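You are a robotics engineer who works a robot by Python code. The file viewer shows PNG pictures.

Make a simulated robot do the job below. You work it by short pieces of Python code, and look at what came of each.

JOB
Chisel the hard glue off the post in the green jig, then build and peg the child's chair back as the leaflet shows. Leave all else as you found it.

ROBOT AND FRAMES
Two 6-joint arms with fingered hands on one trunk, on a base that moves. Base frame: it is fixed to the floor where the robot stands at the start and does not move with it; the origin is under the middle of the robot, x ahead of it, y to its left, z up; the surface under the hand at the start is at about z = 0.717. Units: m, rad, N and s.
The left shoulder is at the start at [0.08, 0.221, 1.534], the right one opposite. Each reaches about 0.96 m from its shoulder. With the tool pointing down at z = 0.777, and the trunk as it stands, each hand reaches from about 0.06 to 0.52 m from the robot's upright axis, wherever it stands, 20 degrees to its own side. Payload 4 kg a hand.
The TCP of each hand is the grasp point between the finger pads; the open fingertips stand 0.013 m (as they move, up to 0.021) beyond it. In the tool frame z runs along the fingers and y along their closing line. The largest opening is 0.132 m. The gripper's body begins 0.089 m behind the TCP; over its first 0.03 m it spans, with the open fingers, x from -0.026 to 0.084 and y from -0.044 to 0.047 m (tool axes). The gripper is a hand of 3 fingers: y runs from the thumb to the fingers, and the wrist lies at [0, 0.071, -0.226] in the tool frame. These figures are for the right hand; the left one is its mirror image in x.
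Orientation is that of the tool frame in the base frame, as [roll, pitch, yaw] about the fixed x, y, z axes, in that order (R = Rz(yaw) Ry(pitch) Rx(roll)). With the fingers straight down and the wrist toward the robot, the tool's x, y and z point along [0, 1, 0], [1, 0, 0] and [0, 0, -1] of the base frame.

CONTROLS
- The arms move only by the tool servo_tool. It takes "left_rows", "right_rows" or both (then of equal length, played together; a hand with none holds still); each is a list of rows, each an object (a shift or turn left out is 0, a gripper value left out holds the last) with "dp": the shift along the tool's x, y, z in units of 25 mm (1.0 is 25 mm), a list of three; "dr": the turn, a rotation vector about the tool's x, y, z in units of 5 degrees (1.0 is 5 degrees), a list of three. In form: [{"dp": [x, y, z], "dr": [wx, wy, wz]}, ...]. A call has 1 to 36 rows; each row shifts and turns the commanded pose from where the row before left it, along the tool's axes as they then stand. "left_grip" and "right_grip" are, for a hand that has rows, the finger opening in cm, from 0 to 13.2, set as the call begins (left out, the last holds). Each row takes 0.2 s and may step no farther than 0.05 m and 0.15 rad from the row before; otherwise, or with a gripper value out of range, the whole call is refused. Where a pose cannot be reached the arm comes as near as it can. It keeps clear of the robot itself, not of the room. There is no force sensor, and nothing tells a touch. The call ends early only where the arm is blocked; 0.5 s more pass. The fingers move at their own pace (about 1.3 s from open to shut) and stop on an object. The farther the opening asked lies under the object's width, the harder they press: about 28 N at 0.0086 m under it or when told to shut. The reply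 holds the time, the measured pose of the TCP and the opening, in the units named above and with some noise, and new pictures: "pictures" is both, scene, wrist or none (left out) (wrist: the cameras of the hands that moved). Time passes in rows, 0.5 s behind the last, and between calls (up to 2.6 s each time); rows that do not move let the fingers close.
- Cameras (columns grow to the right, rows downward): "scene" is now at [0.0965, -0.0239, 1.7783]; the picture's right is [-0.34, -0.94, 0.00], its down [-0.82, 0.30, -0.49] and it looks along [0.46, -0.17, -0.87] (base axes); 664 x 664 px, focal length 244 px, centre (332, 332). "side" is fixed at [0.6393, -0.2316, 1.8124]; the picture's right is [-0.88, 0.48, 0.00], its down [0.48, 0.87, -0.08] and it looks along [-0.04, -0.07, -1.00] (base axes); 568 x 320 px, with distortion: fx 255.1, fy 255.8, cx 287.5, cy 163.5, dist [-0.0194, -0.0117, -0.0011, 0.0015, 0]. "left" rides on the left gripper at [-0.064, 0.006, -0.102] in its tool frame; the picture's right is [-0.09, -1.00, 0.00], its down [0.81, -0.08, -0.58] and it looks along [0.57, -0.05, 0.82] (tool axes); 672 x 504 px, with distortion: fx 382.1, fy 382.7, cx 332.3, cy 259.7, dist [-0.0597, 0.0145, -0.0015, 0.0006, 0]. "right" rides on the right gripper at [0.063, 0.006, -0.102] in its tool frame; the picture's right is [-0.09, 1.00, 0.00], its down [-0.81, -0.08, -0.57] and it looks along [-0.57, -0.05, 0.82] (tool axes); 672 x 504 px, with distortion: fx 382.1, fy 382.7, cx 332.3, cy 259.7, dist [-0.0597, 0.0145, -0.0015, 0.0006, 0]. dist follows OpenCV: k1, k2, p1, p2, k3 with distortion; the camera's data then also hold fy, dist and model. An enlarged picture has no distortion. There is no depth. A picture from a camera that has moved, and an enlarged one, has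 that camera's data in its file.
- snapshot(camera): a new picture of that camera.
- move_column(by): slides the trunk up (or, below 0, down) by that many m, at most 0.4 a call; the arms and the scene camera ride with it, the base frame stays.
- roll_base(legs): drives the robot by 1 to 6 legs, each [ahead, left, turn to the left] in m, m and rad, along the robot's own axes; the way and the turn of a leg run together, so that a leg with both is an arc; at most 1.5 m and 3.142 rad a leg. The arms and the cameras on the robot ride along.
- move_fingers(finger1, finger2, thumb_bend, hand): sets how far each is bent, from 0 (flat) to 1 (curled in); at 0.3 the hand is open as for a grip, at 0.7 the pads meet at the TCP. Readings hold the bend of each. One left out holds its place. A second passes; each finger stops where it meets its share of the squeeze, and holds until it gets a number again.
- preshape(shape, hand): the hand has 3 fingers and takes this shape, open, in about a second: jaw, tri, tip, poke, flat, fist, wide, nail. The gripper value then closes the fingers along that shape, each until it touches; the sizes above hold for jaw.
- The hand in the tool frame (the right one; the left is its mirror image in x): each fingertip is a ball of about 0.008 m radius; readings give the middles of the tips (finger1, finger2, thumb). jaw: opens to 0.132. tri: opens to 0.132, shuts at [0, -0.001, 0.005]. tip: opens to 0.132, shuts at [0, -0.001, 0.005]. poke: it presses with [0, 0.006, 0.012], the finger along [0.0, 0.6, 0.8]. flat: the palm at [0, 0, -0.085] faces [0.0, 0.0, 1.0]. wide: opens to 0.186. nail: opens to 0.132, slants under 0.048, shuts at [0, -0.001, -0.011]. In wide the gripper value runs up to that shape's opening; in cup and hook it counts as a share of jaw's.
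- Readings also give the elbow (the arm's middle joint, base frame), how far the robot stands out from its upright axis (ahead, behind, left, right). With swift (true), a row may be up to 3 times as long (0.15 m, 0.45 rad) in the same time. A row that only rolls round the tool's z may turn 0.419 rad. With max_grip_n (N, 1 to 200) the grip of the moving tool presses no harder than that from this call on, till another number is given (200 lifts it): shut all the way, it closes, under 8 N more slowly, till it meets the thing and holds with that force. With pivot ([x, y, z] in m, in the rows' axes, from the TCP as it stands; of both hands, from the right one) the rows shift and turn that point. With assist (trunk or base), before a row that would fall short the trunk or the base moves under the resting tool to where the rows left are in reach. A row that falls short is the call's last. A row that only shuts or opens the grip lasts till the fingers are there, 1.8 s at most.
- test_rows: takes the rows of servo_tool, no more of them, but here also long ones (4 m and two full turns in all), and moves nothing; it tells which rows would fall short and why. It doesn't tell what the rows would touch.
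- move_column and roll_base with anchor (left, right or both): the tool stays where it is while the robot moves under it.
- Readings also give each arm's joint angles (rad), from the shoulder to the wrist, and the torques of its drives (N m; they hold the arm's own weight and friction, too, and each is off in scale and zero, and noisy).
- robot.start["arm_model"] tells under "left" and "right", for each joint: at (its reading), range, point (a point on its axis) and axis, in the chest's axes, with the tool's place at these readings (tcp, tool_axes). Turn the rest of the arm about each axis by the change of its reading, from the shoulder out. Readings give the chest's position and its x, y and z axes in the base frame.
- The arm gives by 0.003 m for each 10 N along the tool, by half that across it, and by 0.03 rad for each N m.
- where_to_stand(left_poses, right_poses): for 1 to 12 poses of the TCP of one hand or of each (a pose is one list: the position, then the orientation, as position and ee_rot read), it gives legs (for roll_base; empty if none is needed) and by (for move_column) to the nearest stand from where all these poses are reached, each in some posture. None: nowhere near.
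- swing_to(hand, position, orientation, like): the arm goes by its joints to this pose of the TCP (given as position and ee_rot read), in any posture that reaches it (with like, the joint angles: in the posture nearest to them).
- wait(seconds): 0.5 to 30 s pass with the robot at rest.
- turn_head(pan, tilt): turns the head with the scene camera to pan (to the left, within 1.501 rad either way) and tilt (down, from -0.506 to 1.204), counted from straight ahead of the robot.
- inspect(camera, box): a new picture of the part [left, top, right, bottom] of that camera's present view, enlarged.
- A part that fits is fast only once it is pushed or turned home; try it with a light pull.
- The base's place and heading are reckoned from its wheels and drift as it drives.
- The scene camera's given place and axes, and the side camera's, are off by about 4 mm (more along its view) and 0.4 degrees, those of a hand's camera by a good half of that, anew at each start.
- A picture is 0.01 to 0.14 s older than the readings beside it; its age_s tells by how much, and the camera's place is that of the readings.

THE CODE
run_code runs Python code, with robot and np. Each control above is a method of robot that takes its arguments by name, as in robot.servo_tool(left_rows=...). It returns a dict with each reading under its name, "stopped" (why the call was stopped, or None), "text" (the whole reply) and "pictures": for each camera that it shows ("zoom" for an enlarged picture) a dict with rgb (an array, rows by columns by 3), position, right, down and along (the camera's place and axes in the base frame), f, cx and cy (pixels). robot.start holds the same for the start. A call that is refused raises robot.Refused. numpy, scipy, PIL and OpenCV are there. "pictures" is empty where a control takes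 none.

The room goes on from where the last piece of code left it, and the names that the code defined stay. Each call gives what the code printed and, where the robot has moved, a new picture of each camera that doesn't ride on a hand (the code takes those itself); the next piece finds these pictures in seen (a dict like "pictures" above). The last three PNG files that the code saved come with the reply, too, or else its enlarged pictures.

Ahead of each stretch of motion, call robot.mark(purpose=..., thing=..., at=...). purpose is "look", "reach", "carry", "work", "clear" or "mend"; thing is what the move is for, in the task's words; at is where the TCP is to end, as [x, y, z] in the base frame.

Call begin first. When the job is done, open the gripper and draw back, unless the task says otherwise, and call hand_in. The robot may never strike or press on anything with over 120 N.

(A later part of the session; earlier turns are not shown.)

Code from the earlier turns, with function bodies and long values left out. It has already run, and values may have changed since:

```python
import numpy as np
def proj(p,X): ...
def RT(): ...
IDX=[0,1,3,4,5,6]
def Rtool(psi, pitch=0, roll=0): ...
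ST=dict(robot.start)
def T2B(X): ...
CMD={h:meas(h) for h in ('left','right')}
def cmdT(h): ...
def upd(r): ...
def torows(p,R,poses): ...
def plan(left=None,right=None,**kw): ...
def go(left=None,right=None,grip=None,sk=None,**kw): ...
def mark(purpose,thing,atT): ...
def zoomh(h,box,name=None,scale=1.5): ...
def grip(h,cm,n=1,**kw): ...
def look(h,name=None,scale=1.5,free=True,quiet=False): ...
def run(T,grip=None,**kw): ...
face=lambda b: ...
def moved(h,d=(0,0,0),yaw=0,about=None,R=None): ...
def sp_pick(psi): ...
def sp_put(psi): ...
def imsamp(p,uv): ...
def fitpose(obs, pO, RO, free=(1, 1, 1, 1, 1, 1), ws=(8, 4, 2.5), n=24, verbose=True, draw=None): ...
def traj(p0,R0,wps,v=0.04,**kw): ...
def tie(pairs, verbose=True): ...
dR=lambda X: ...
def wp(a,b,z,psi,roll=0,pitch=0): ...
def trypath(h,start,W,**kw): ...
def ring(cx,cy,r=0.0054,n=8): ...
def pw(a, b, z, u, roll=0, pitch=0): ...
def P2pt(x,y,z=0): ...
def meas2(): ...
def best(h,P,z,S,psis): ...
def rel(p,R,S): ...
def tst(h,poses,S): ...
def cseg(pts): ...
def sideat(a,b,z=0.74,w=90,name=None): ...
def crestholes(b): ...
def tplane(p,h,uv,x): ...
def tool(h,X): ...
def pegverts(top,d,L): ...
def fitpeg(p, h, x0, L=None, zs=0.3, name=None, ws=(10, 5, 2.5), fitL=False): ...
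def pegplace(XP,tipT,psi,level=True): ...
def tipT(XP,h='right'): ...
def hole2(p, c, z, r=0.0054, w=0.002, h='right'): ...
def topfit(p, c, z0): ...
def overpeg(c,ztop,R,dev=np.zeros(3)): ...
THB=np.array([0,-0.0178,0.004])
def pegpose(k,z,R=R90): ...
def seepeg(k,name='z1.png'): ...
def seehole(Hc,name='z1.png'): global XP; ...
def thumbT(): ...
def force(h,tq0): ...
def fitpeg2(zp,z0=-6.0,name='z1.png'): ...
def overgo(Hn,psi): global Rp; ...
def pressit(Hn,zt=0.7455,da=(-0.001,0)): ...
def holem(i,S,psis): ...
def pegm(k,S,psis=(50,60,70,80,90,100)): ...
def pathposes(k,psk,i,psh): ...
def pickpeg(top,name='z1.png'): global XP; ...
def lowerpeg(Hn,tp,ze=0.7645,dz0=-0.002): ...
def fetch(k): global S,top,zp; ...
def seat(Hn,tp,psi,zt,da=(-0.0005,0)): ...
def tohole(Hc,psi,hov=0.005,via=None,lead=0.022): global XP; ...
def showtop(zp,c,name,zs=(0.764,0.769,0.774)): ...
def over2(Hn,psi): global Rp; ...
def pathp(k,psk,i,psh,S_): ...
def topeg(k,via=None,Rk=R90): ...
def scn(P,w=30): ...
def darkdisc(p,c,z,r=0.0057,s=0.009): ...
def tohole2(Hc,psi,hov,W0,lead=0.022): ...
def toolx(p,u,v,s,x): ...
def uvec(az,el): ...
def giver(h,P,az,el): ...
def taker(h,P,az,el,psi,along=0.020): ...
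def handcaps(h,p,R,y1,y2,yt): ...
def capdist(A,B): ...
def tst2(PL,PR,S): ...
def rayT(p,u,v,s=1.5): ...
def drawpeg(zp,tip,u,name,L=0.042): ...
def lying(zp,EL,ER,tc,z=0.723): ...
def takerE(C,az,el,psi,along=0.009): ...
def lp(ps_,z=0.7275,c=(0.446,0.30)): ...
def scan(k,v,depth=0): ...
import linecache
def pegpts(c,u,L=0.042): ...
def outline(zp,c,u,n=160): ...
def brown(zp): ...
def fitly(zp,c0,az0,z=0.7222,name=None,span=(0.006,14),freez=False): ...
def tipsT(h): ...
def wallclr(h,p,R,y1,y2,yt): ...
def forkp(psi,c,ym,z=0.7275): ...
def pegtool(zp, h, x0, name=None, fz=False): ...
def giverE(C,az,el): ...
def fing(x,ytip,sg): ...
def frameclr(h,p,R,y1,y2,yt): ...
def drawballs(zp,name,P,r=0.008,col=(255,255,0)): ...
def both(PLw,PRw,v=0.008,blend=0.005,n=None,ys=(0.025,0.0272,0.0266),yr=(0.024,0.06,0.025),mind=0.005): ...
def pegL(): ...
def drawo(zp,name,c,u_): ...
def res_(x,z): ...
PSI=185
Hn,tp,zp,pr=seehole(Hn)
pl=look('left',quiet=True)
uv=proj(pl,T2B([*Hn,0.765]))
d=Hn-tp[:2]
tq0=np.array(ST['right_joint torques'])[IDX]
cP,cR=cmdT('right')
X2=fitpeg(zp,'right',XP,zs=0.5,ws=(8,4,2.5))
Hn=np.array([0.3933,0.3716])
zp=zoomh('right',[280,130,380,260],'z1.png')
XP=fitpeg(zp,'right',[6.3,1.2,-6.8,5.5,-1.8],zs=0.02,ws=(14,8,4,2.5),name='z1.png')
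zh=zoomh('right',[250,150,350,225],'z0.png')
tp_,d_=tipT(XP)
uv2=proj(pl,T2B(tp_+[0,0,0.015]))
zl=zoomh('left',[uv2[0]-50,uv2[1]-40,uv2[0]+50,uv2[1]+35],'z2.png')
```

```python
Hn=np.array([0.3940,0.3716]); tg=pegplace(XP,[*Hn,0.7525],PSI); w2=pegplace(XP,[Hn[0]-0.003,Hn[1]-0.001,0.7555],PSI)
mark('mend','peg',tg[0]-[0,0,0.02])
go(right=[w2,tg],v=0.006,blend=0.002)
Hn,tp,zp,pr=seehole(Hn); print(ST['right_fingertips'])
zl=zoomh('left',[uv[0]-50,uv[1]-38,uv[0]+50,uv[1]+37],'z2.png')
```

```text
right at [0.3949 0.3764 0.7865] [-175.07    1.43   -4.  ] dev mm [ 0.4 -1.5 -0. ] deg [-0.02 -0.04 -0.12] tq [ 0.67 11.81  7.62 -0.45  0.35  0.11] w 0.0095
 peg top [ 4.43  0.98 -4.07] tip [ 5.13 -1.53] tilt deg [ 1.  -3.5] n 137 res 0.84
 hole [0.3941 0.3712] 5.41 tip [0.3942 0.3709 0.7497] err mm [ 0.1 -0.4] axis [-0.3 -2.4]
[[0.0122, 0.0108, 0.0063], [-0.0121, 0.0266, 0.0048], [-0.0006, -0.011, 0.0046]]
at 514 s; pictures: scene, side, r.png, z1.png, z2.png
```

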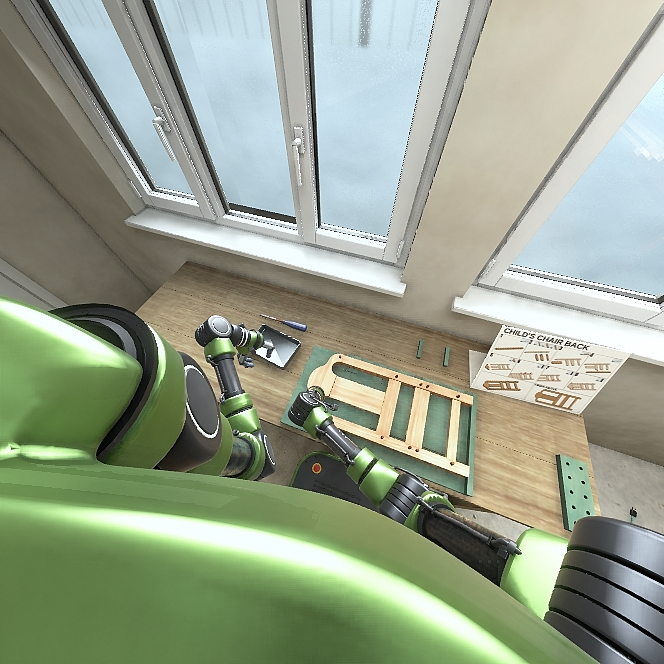

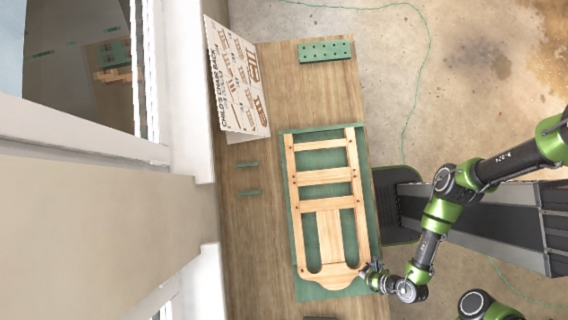

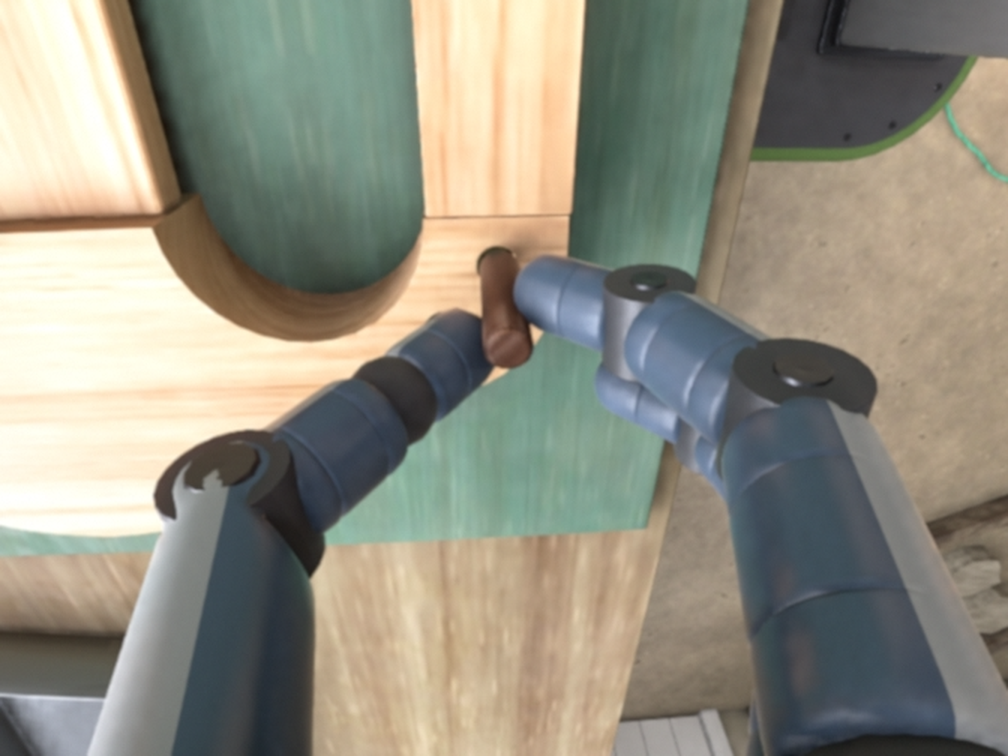

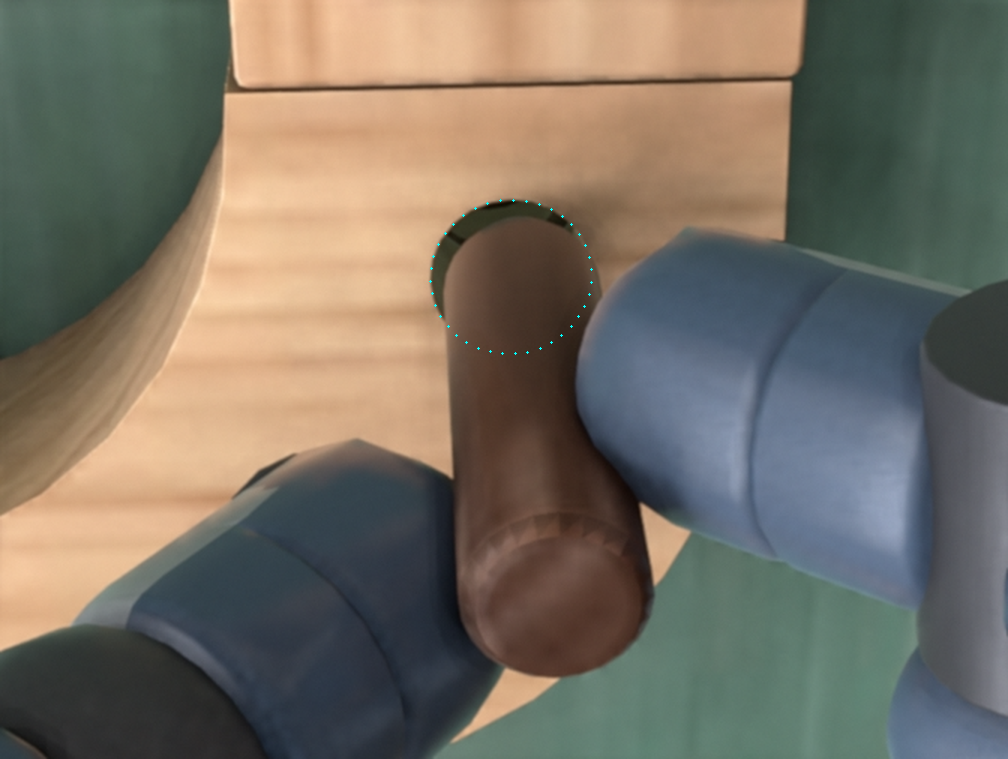

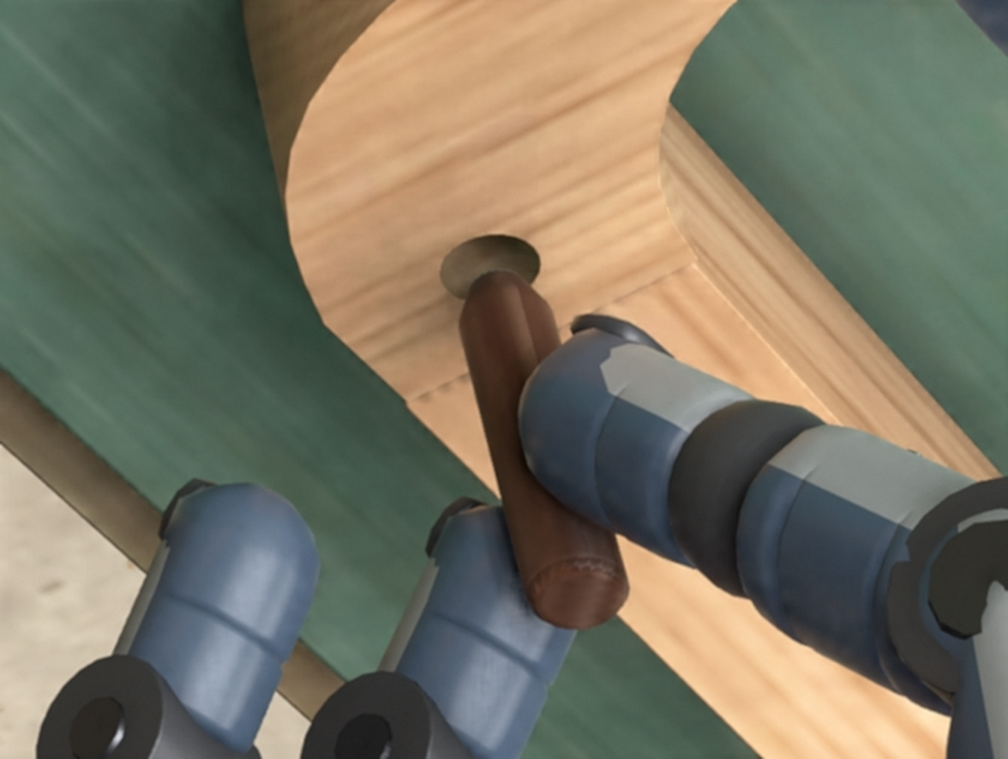

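```python
cP,cR=cmdT('right'); e=np.array([cP[0]-0.0001,cP[1]+0.0005,0.7660]); mark('work','peg',e)
P_=[cP+[0,0.0005,-0.004],cP+[0,0.0005,-0.009],cP+[0,0.0005,-0.014],cP+[0,0.0005,-0.018],e]
run({'right':[(T2B(p),RT()@cR) for p in P_]})
pr=look('right',free=False); zp=zoomh('right',[280,130,380,260],'z1.png'); print(ST['right_fingertips'])
zl=zoomh('left',[uv[0]-50,uv[1]-44,uv[0]+50,uv[1]+31],'z2.png')
```

```text
right at [0.3949 0.3784 0.7667] [-175.03    1.29   -3.97] dev mm [0.3 0.9 0.7] deg [ 0.13 -0.04 -0.01] tq [ 1.05 11.22  7.49 -0.38  0.43  0.06] w 0.0095
[[0.0122, 0.0108, 0.0063], [-0.0121, 0.0266, 0.0048], [-0.0006, -0.011, 0.0046]]
at 515 s; pictures: scene, side, z1.png, z2.png
```

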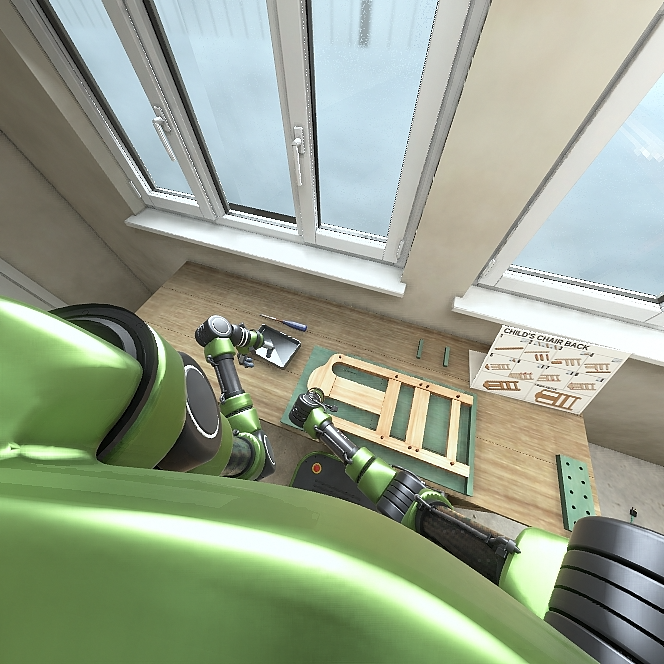

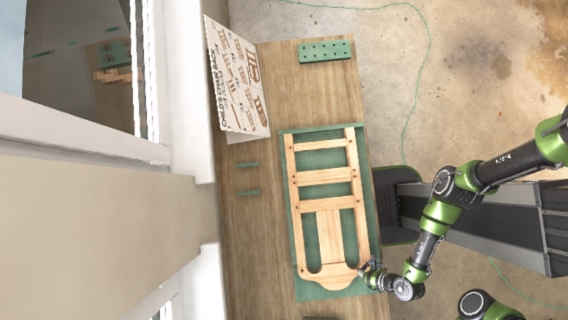

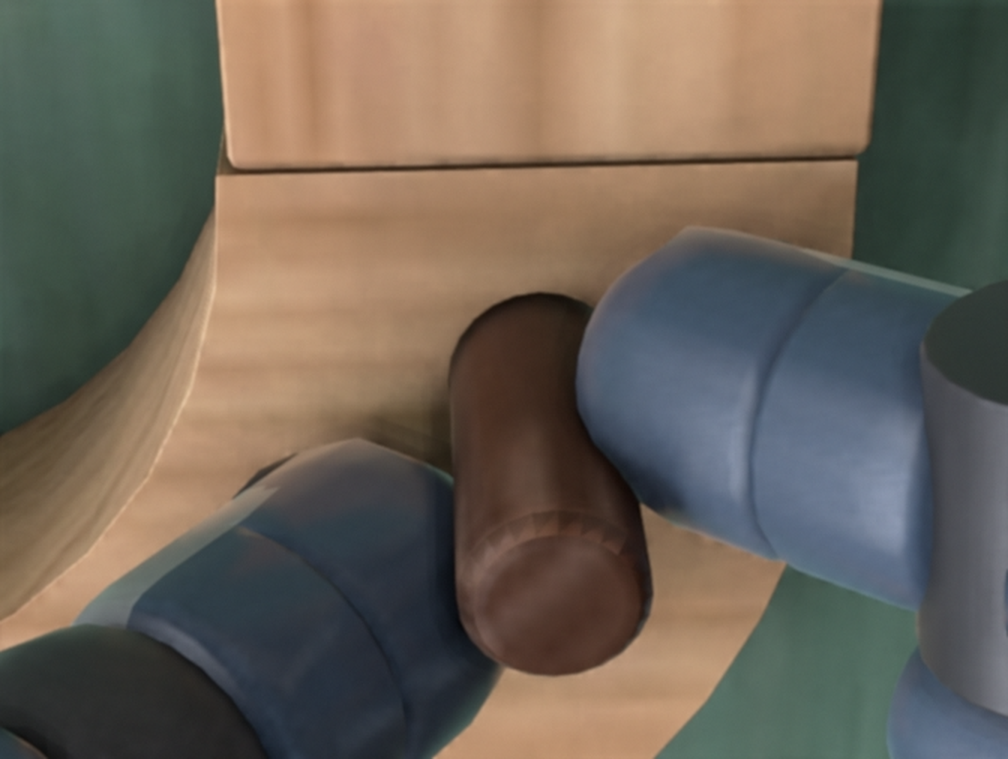

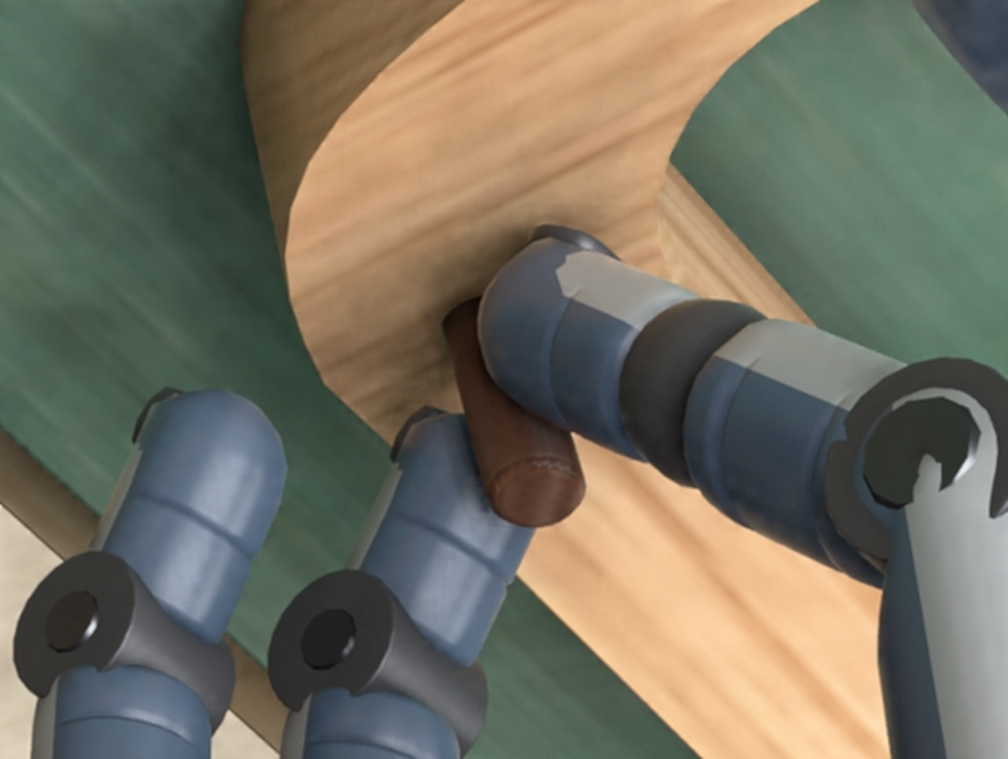

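```python
r=grip('right',4.4); print(ST['right_fingertips'],ST['right_width'])
pr=look('right','r.png'); zl=zoomh('left',[uv[0]-50,uv[1]-44,uv[0]+50,uv[1]+31],'z2.png')
```

```text
[[0.0121, 0.0302, 0.0053], [-0.0122, 0.0335, 0.005], [-0.0006, -0.0305, 0.0034]] 0.046
  right at [0.3947 0.378  0.766 ] [-175.03    1.35   -3.98] dev mm [0.1 0.5 0. ] deg [ 0.08 -0.03 -0.  ] tq [ 0.51 11.45  7.8  -0.35  0.23  0.05] w 0.046
at 517 s; pictures: scene, side, r.png, z2.png
```

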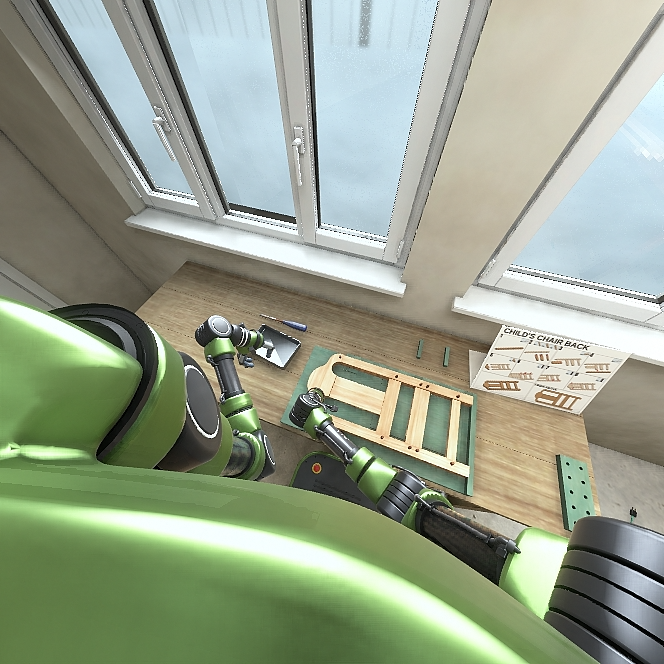

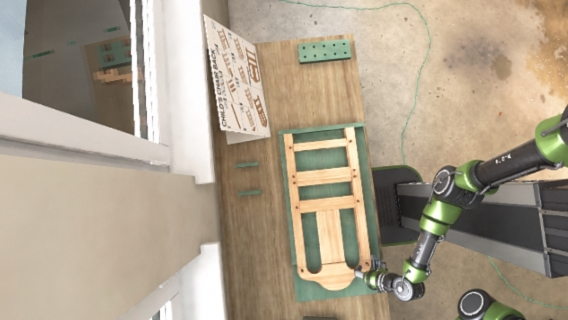

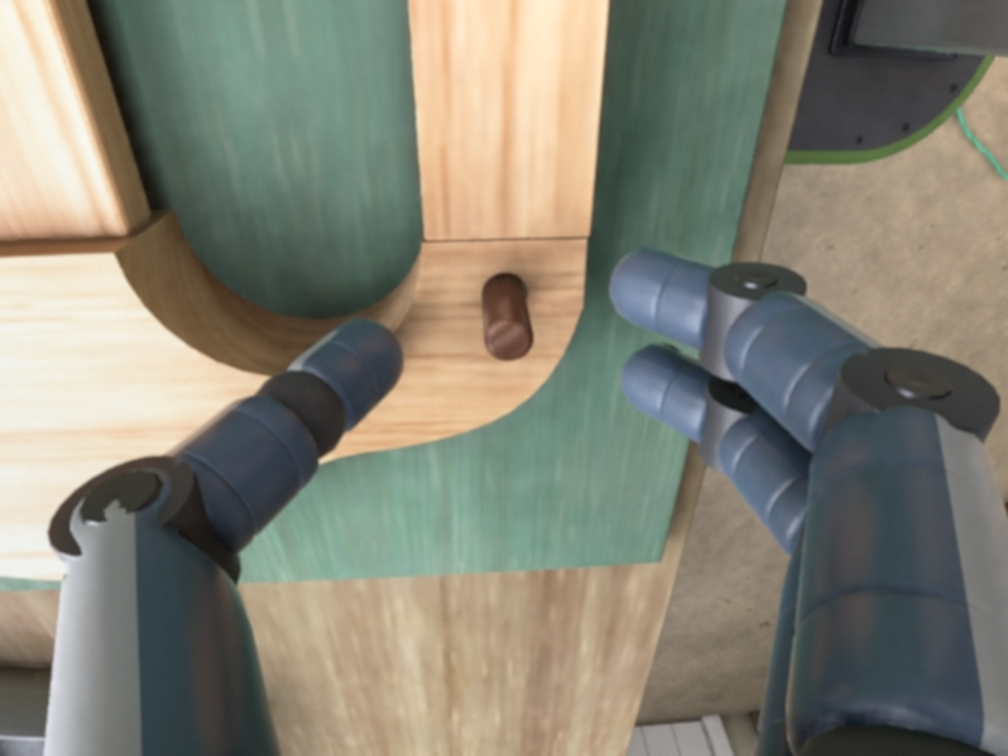

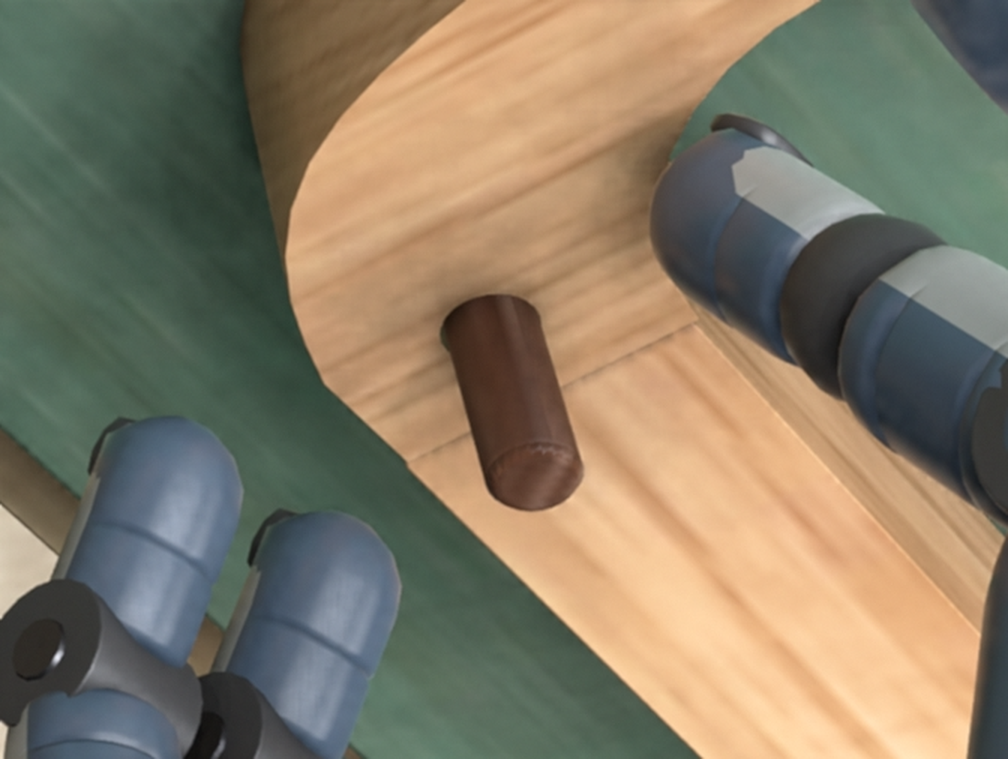

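```python
zp=zoomh('right',[280,150,400,260],'z0.png'); Hn2,_=hole2(zp,Hn,0.748,r=0.0054,w=0.0015); print(Hn,Hn2); showtop(zp,Hn2,'z0.png')
Hn=np.array(Hn2); Rp=Rtool(PSI); o_=overpeg(Hn,0.7755,Rp); mark('work','peg',o_[0]-[0,0,0.011])
go(right=[moved('right',(0,0,0.022)),o_],v=0.011,blend=0.006,grip={'right':1.8})
pr=look('right','r.png'); print(ST['right_fingertips'],' thumb',thumbT(),'err',np.round((thumbT()[:2]-Hn)*1e3,1))
zl=zoomh('left',[uv[0]-50,uv[1]-44,uv[0]+50,uv[1]+31],'z2.png')
```

```text
[0.3941 0.3712] [0.3936 0.3711]
  right at [0.3747 0.3699 0.7887] [-174.97   -0.1    -0.06] dev mm [-1.2  0.4  0.2] deg [0.1  0.07 0.03] tq [ 0.28 10.26  7.85 -0.52  0.32  0.06] w 0.0166
[[0.0124, 0.0168, 0.0047], [-0.0121, 0.0164, 0.0059], [-0.0003, -0.0179, 0.0037]]  thumb [0.3929 0.3717 0.7849] err [-0.7  0.6]
at 518 s; pictures: scene, side, z0.png, r.png, z2.png
```

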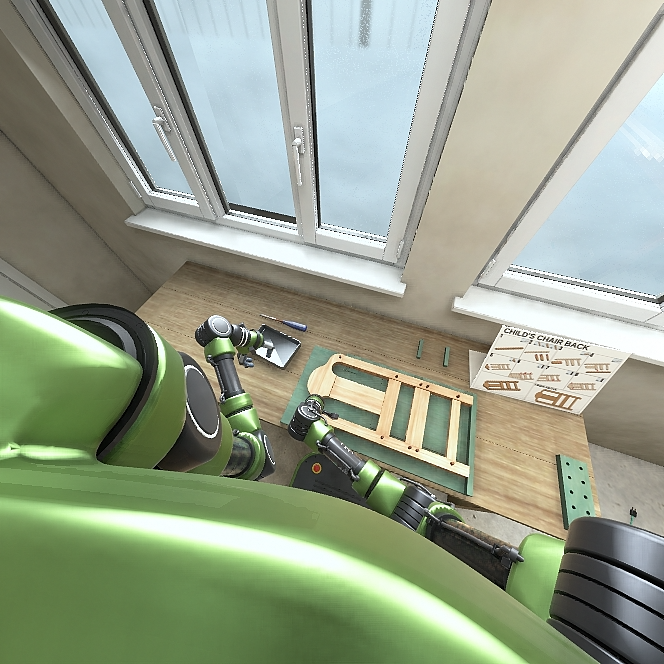

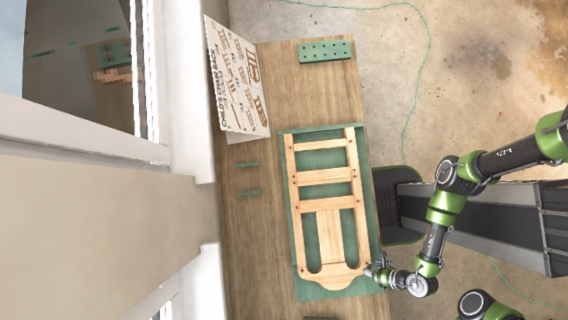

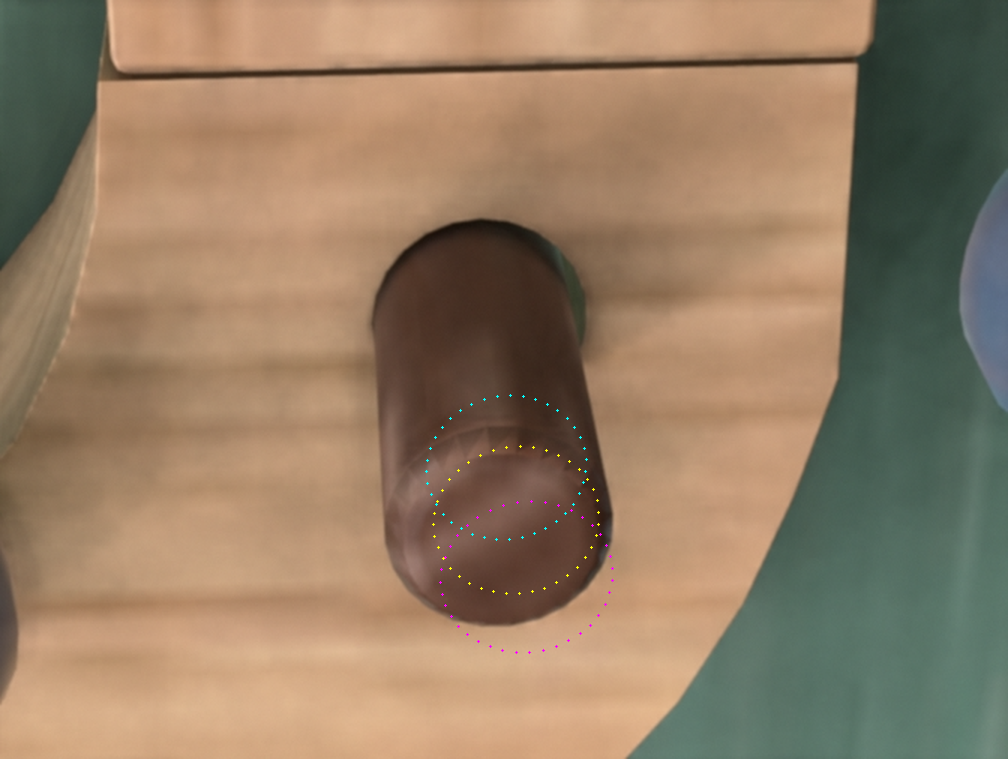

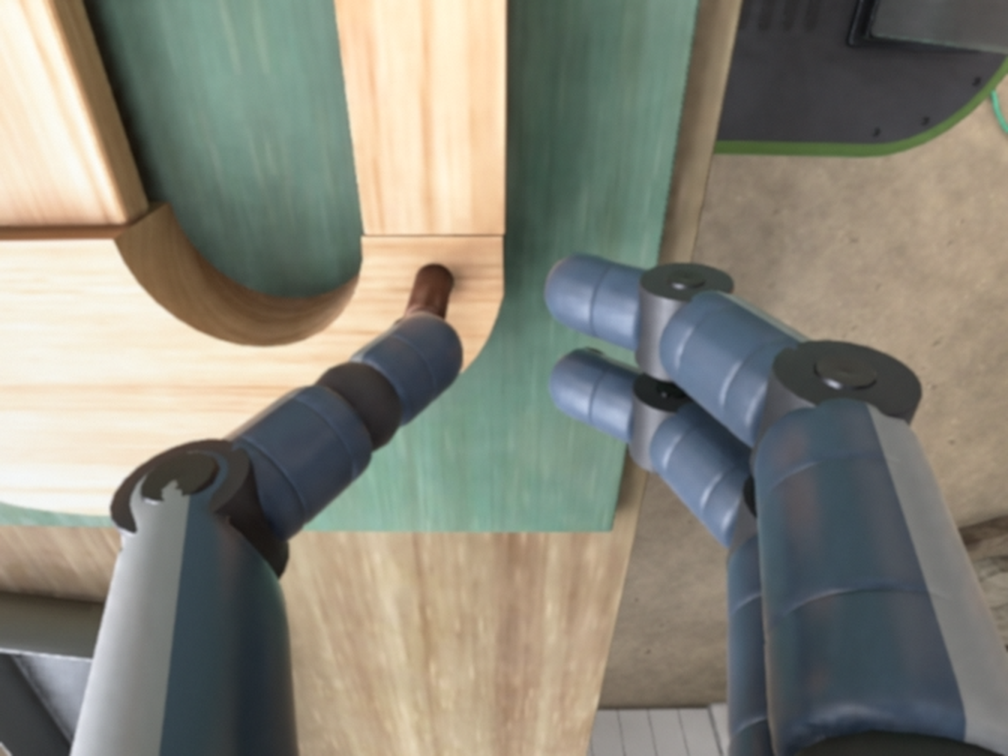

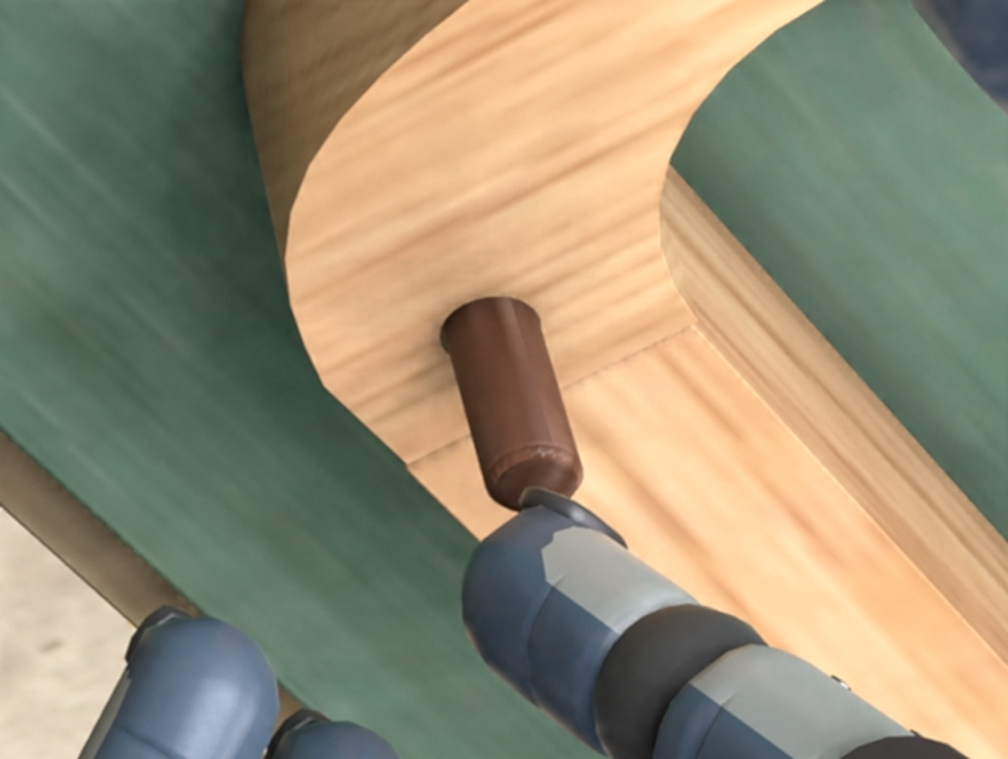

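```python
zp=pressit(Hn,0.7485,(-0.0003,0))
zl=zoomh('left',[uv[0]-50,uv[1]-44,uv[0]+50,uv[1]+31],'z2.png')
```

```text
right at [0.378  0.372  0.7744] [-175.09   -0.2     1.18] dev mm [ 2.4  2.4 12.9] deg [ 0.31 -1.15 -0.09] tq [-1.15 -0.77 -1.91  2.43  0.61  0.46] w 0.017
  thumb [0.3918 0.3731 0.773 ] [0.0001, -0.0138, 0.0017] dtq [ -1.43 -11.03  -9.76   2.95   0.29   0.4 ]
at 520 s; pictures: scene, side, z1.png, z2.png
```

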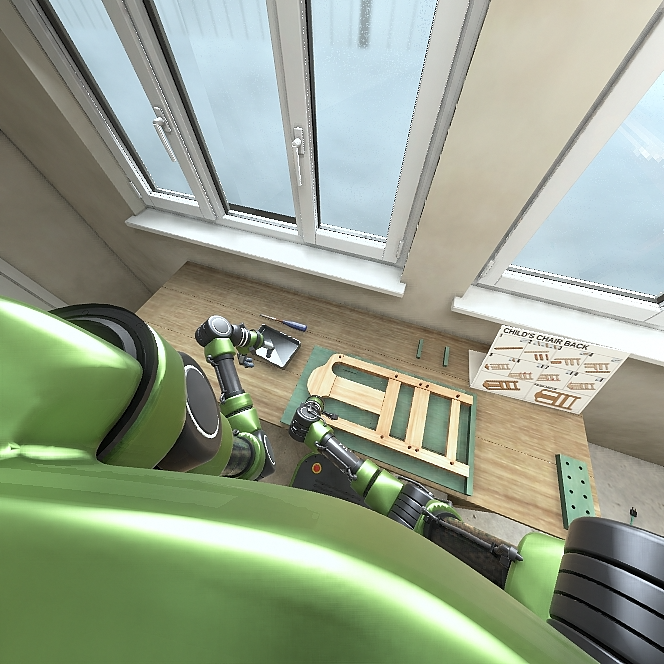

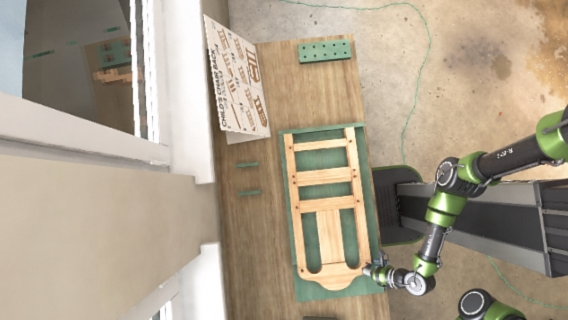

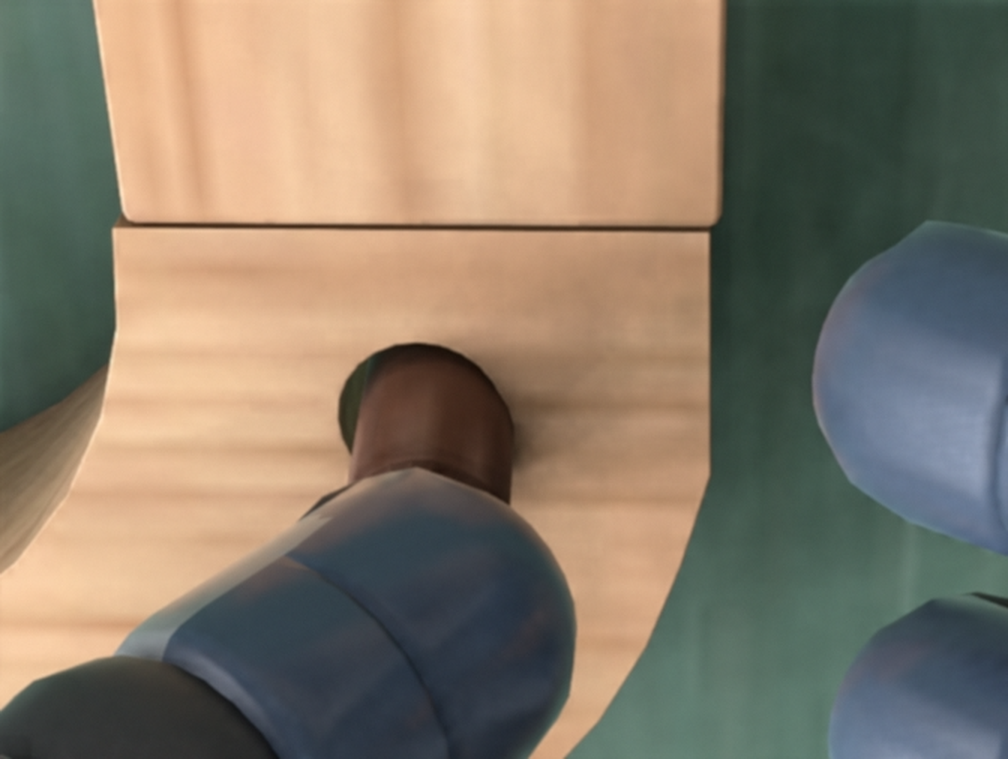

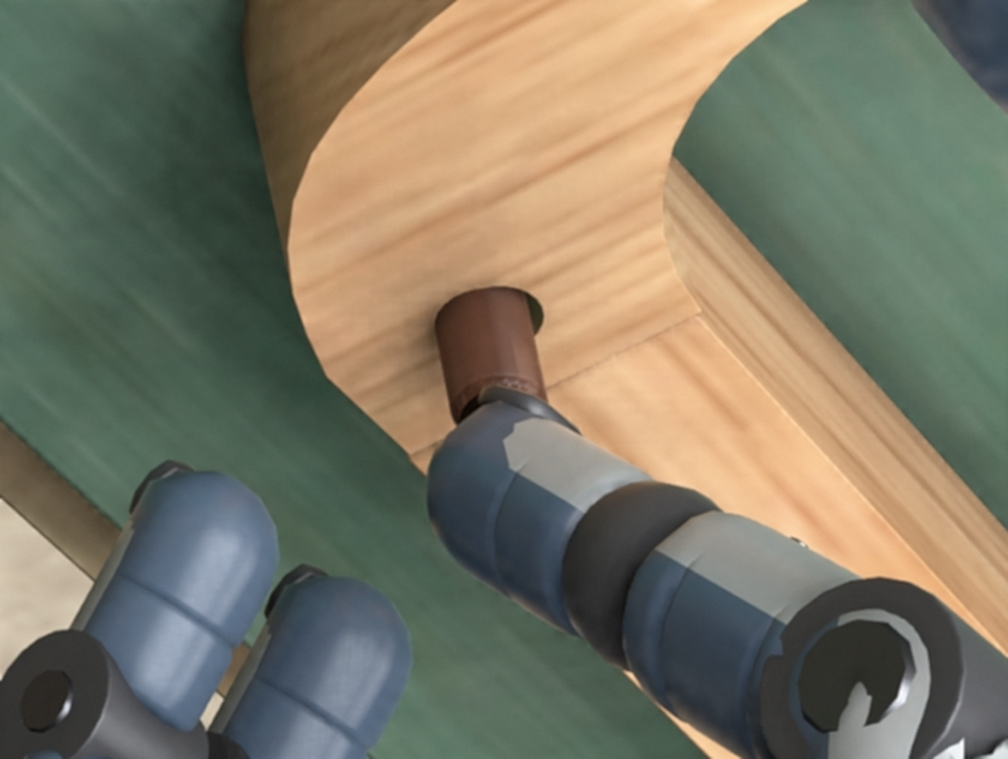

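```python
o_=overpeg(Hn,0.790,Rp); mark('clear','peg',o_[0])
Tt=plan(right=[o_],v=0.014); r=upd(robot.servo_tool(right_rows=torows(*CMD['right'],Tt['right']))); CMD['right']=Tt['right'][-1]
pr=look('right','r.png'); pl=look('left')
def proud(h,Hc,name,ztop=0.748,half=45):
    p=look(h,quiet=True); uv_=proj(p,T2B([*Hc,0.755])); z_=zoomh(h,[uv_[0]-half,uv_[1]-half*.75,uv_[0]+half,uv_[1]+half*.75],name); return z_
za=proud('left',Hn,'z1.png'); zb=proud('right',Hn,'z2.png'); showtop(za,Hn,'z1.png',zs=(0.748,0.762)); showtop(zb,Hn,'z2.png',zs=(0.748,0.762))
```

```text
right at [0.3764 0.3698 0.8033] [-175.01   -0.09    0.  ] dev mm [0.6 0.2 0.3] deg [ 0.09  0.   -0.01] tq [ 0.06  9.53  8.34 -0.37  0.19  0.02] w 0.0166
  left at [0.4686 0.622  0.924 ] [135.17   0.21   0.25] dev mm [-0.7  1.  -0.2] deg [-0.04  0.04  0.01] tq [-0.1   5.7   9.14  0.4   0.1   0.11] w 0.0499
at 522 s; pictures: scene, side, r.png, z1.png, z2.png
```

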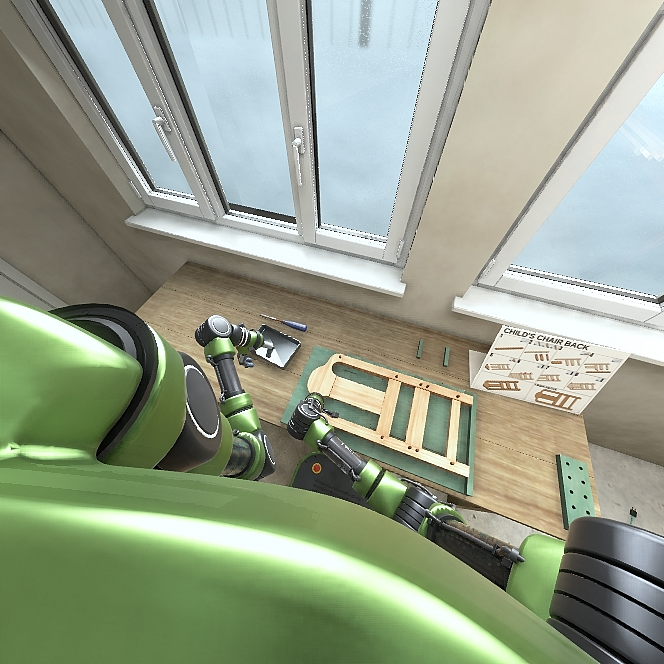

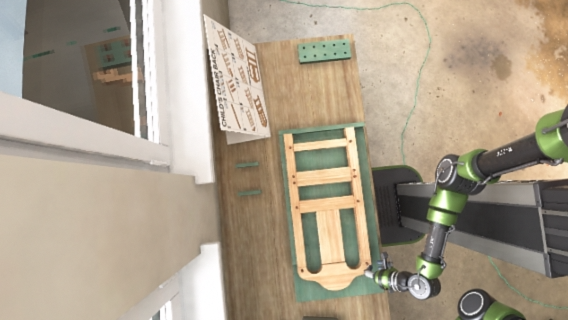

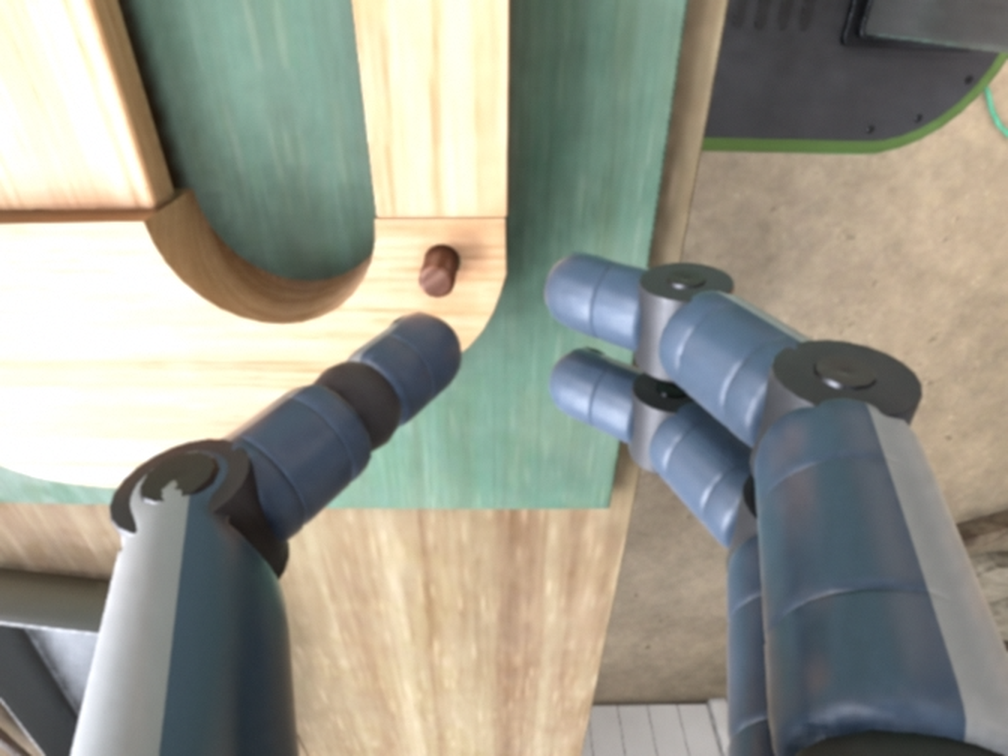

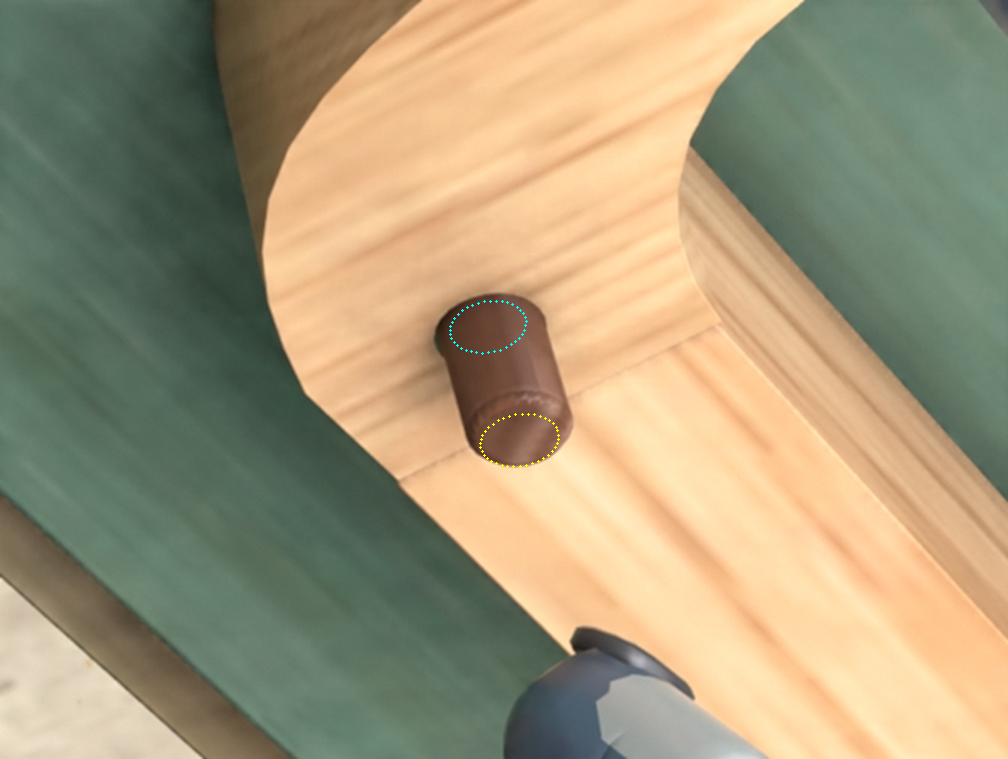

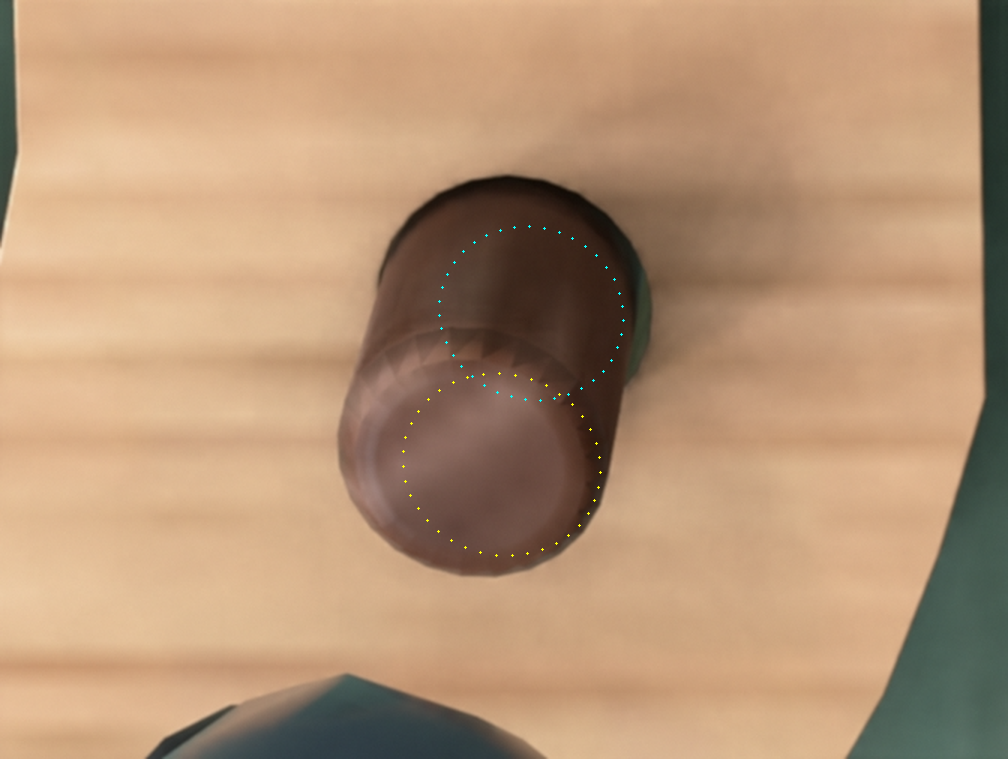

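```python
Hp=np.array([0.3943,0.3713]); g=(np.array([*Hp,0.7645])-Rp@[0.0063,0.0003,0],Rp); mark('work','peg',g[0])
go(right=[(g[0]+[0,0,0.018],Rp),g],v=0.011,blend=0.005)
pr=look('right','r.png'); print('peg in tool',tool('right',[*Hp,0.759])*1e3)
zA=zoomh('right',[250,110,410,290],'z0.png'); showtop(zA,Hp,'z0.png',zs=(0.748,0.762))
```

```text
right at [0.3936 0.3773 0.7633] [-175.1    -0.01   -0.07] dev mm [-0.4 -0.3 -1.2] deg [ 0.01  0.07 -0.1 ] tq [-0.01 11.47  7.57 -0.53  0.35  0.07] w 0.0166
peg in tool [6.1218 0.0204 4.7587]
at 523 s; pictures: scene, side, r.png, z0.png
```

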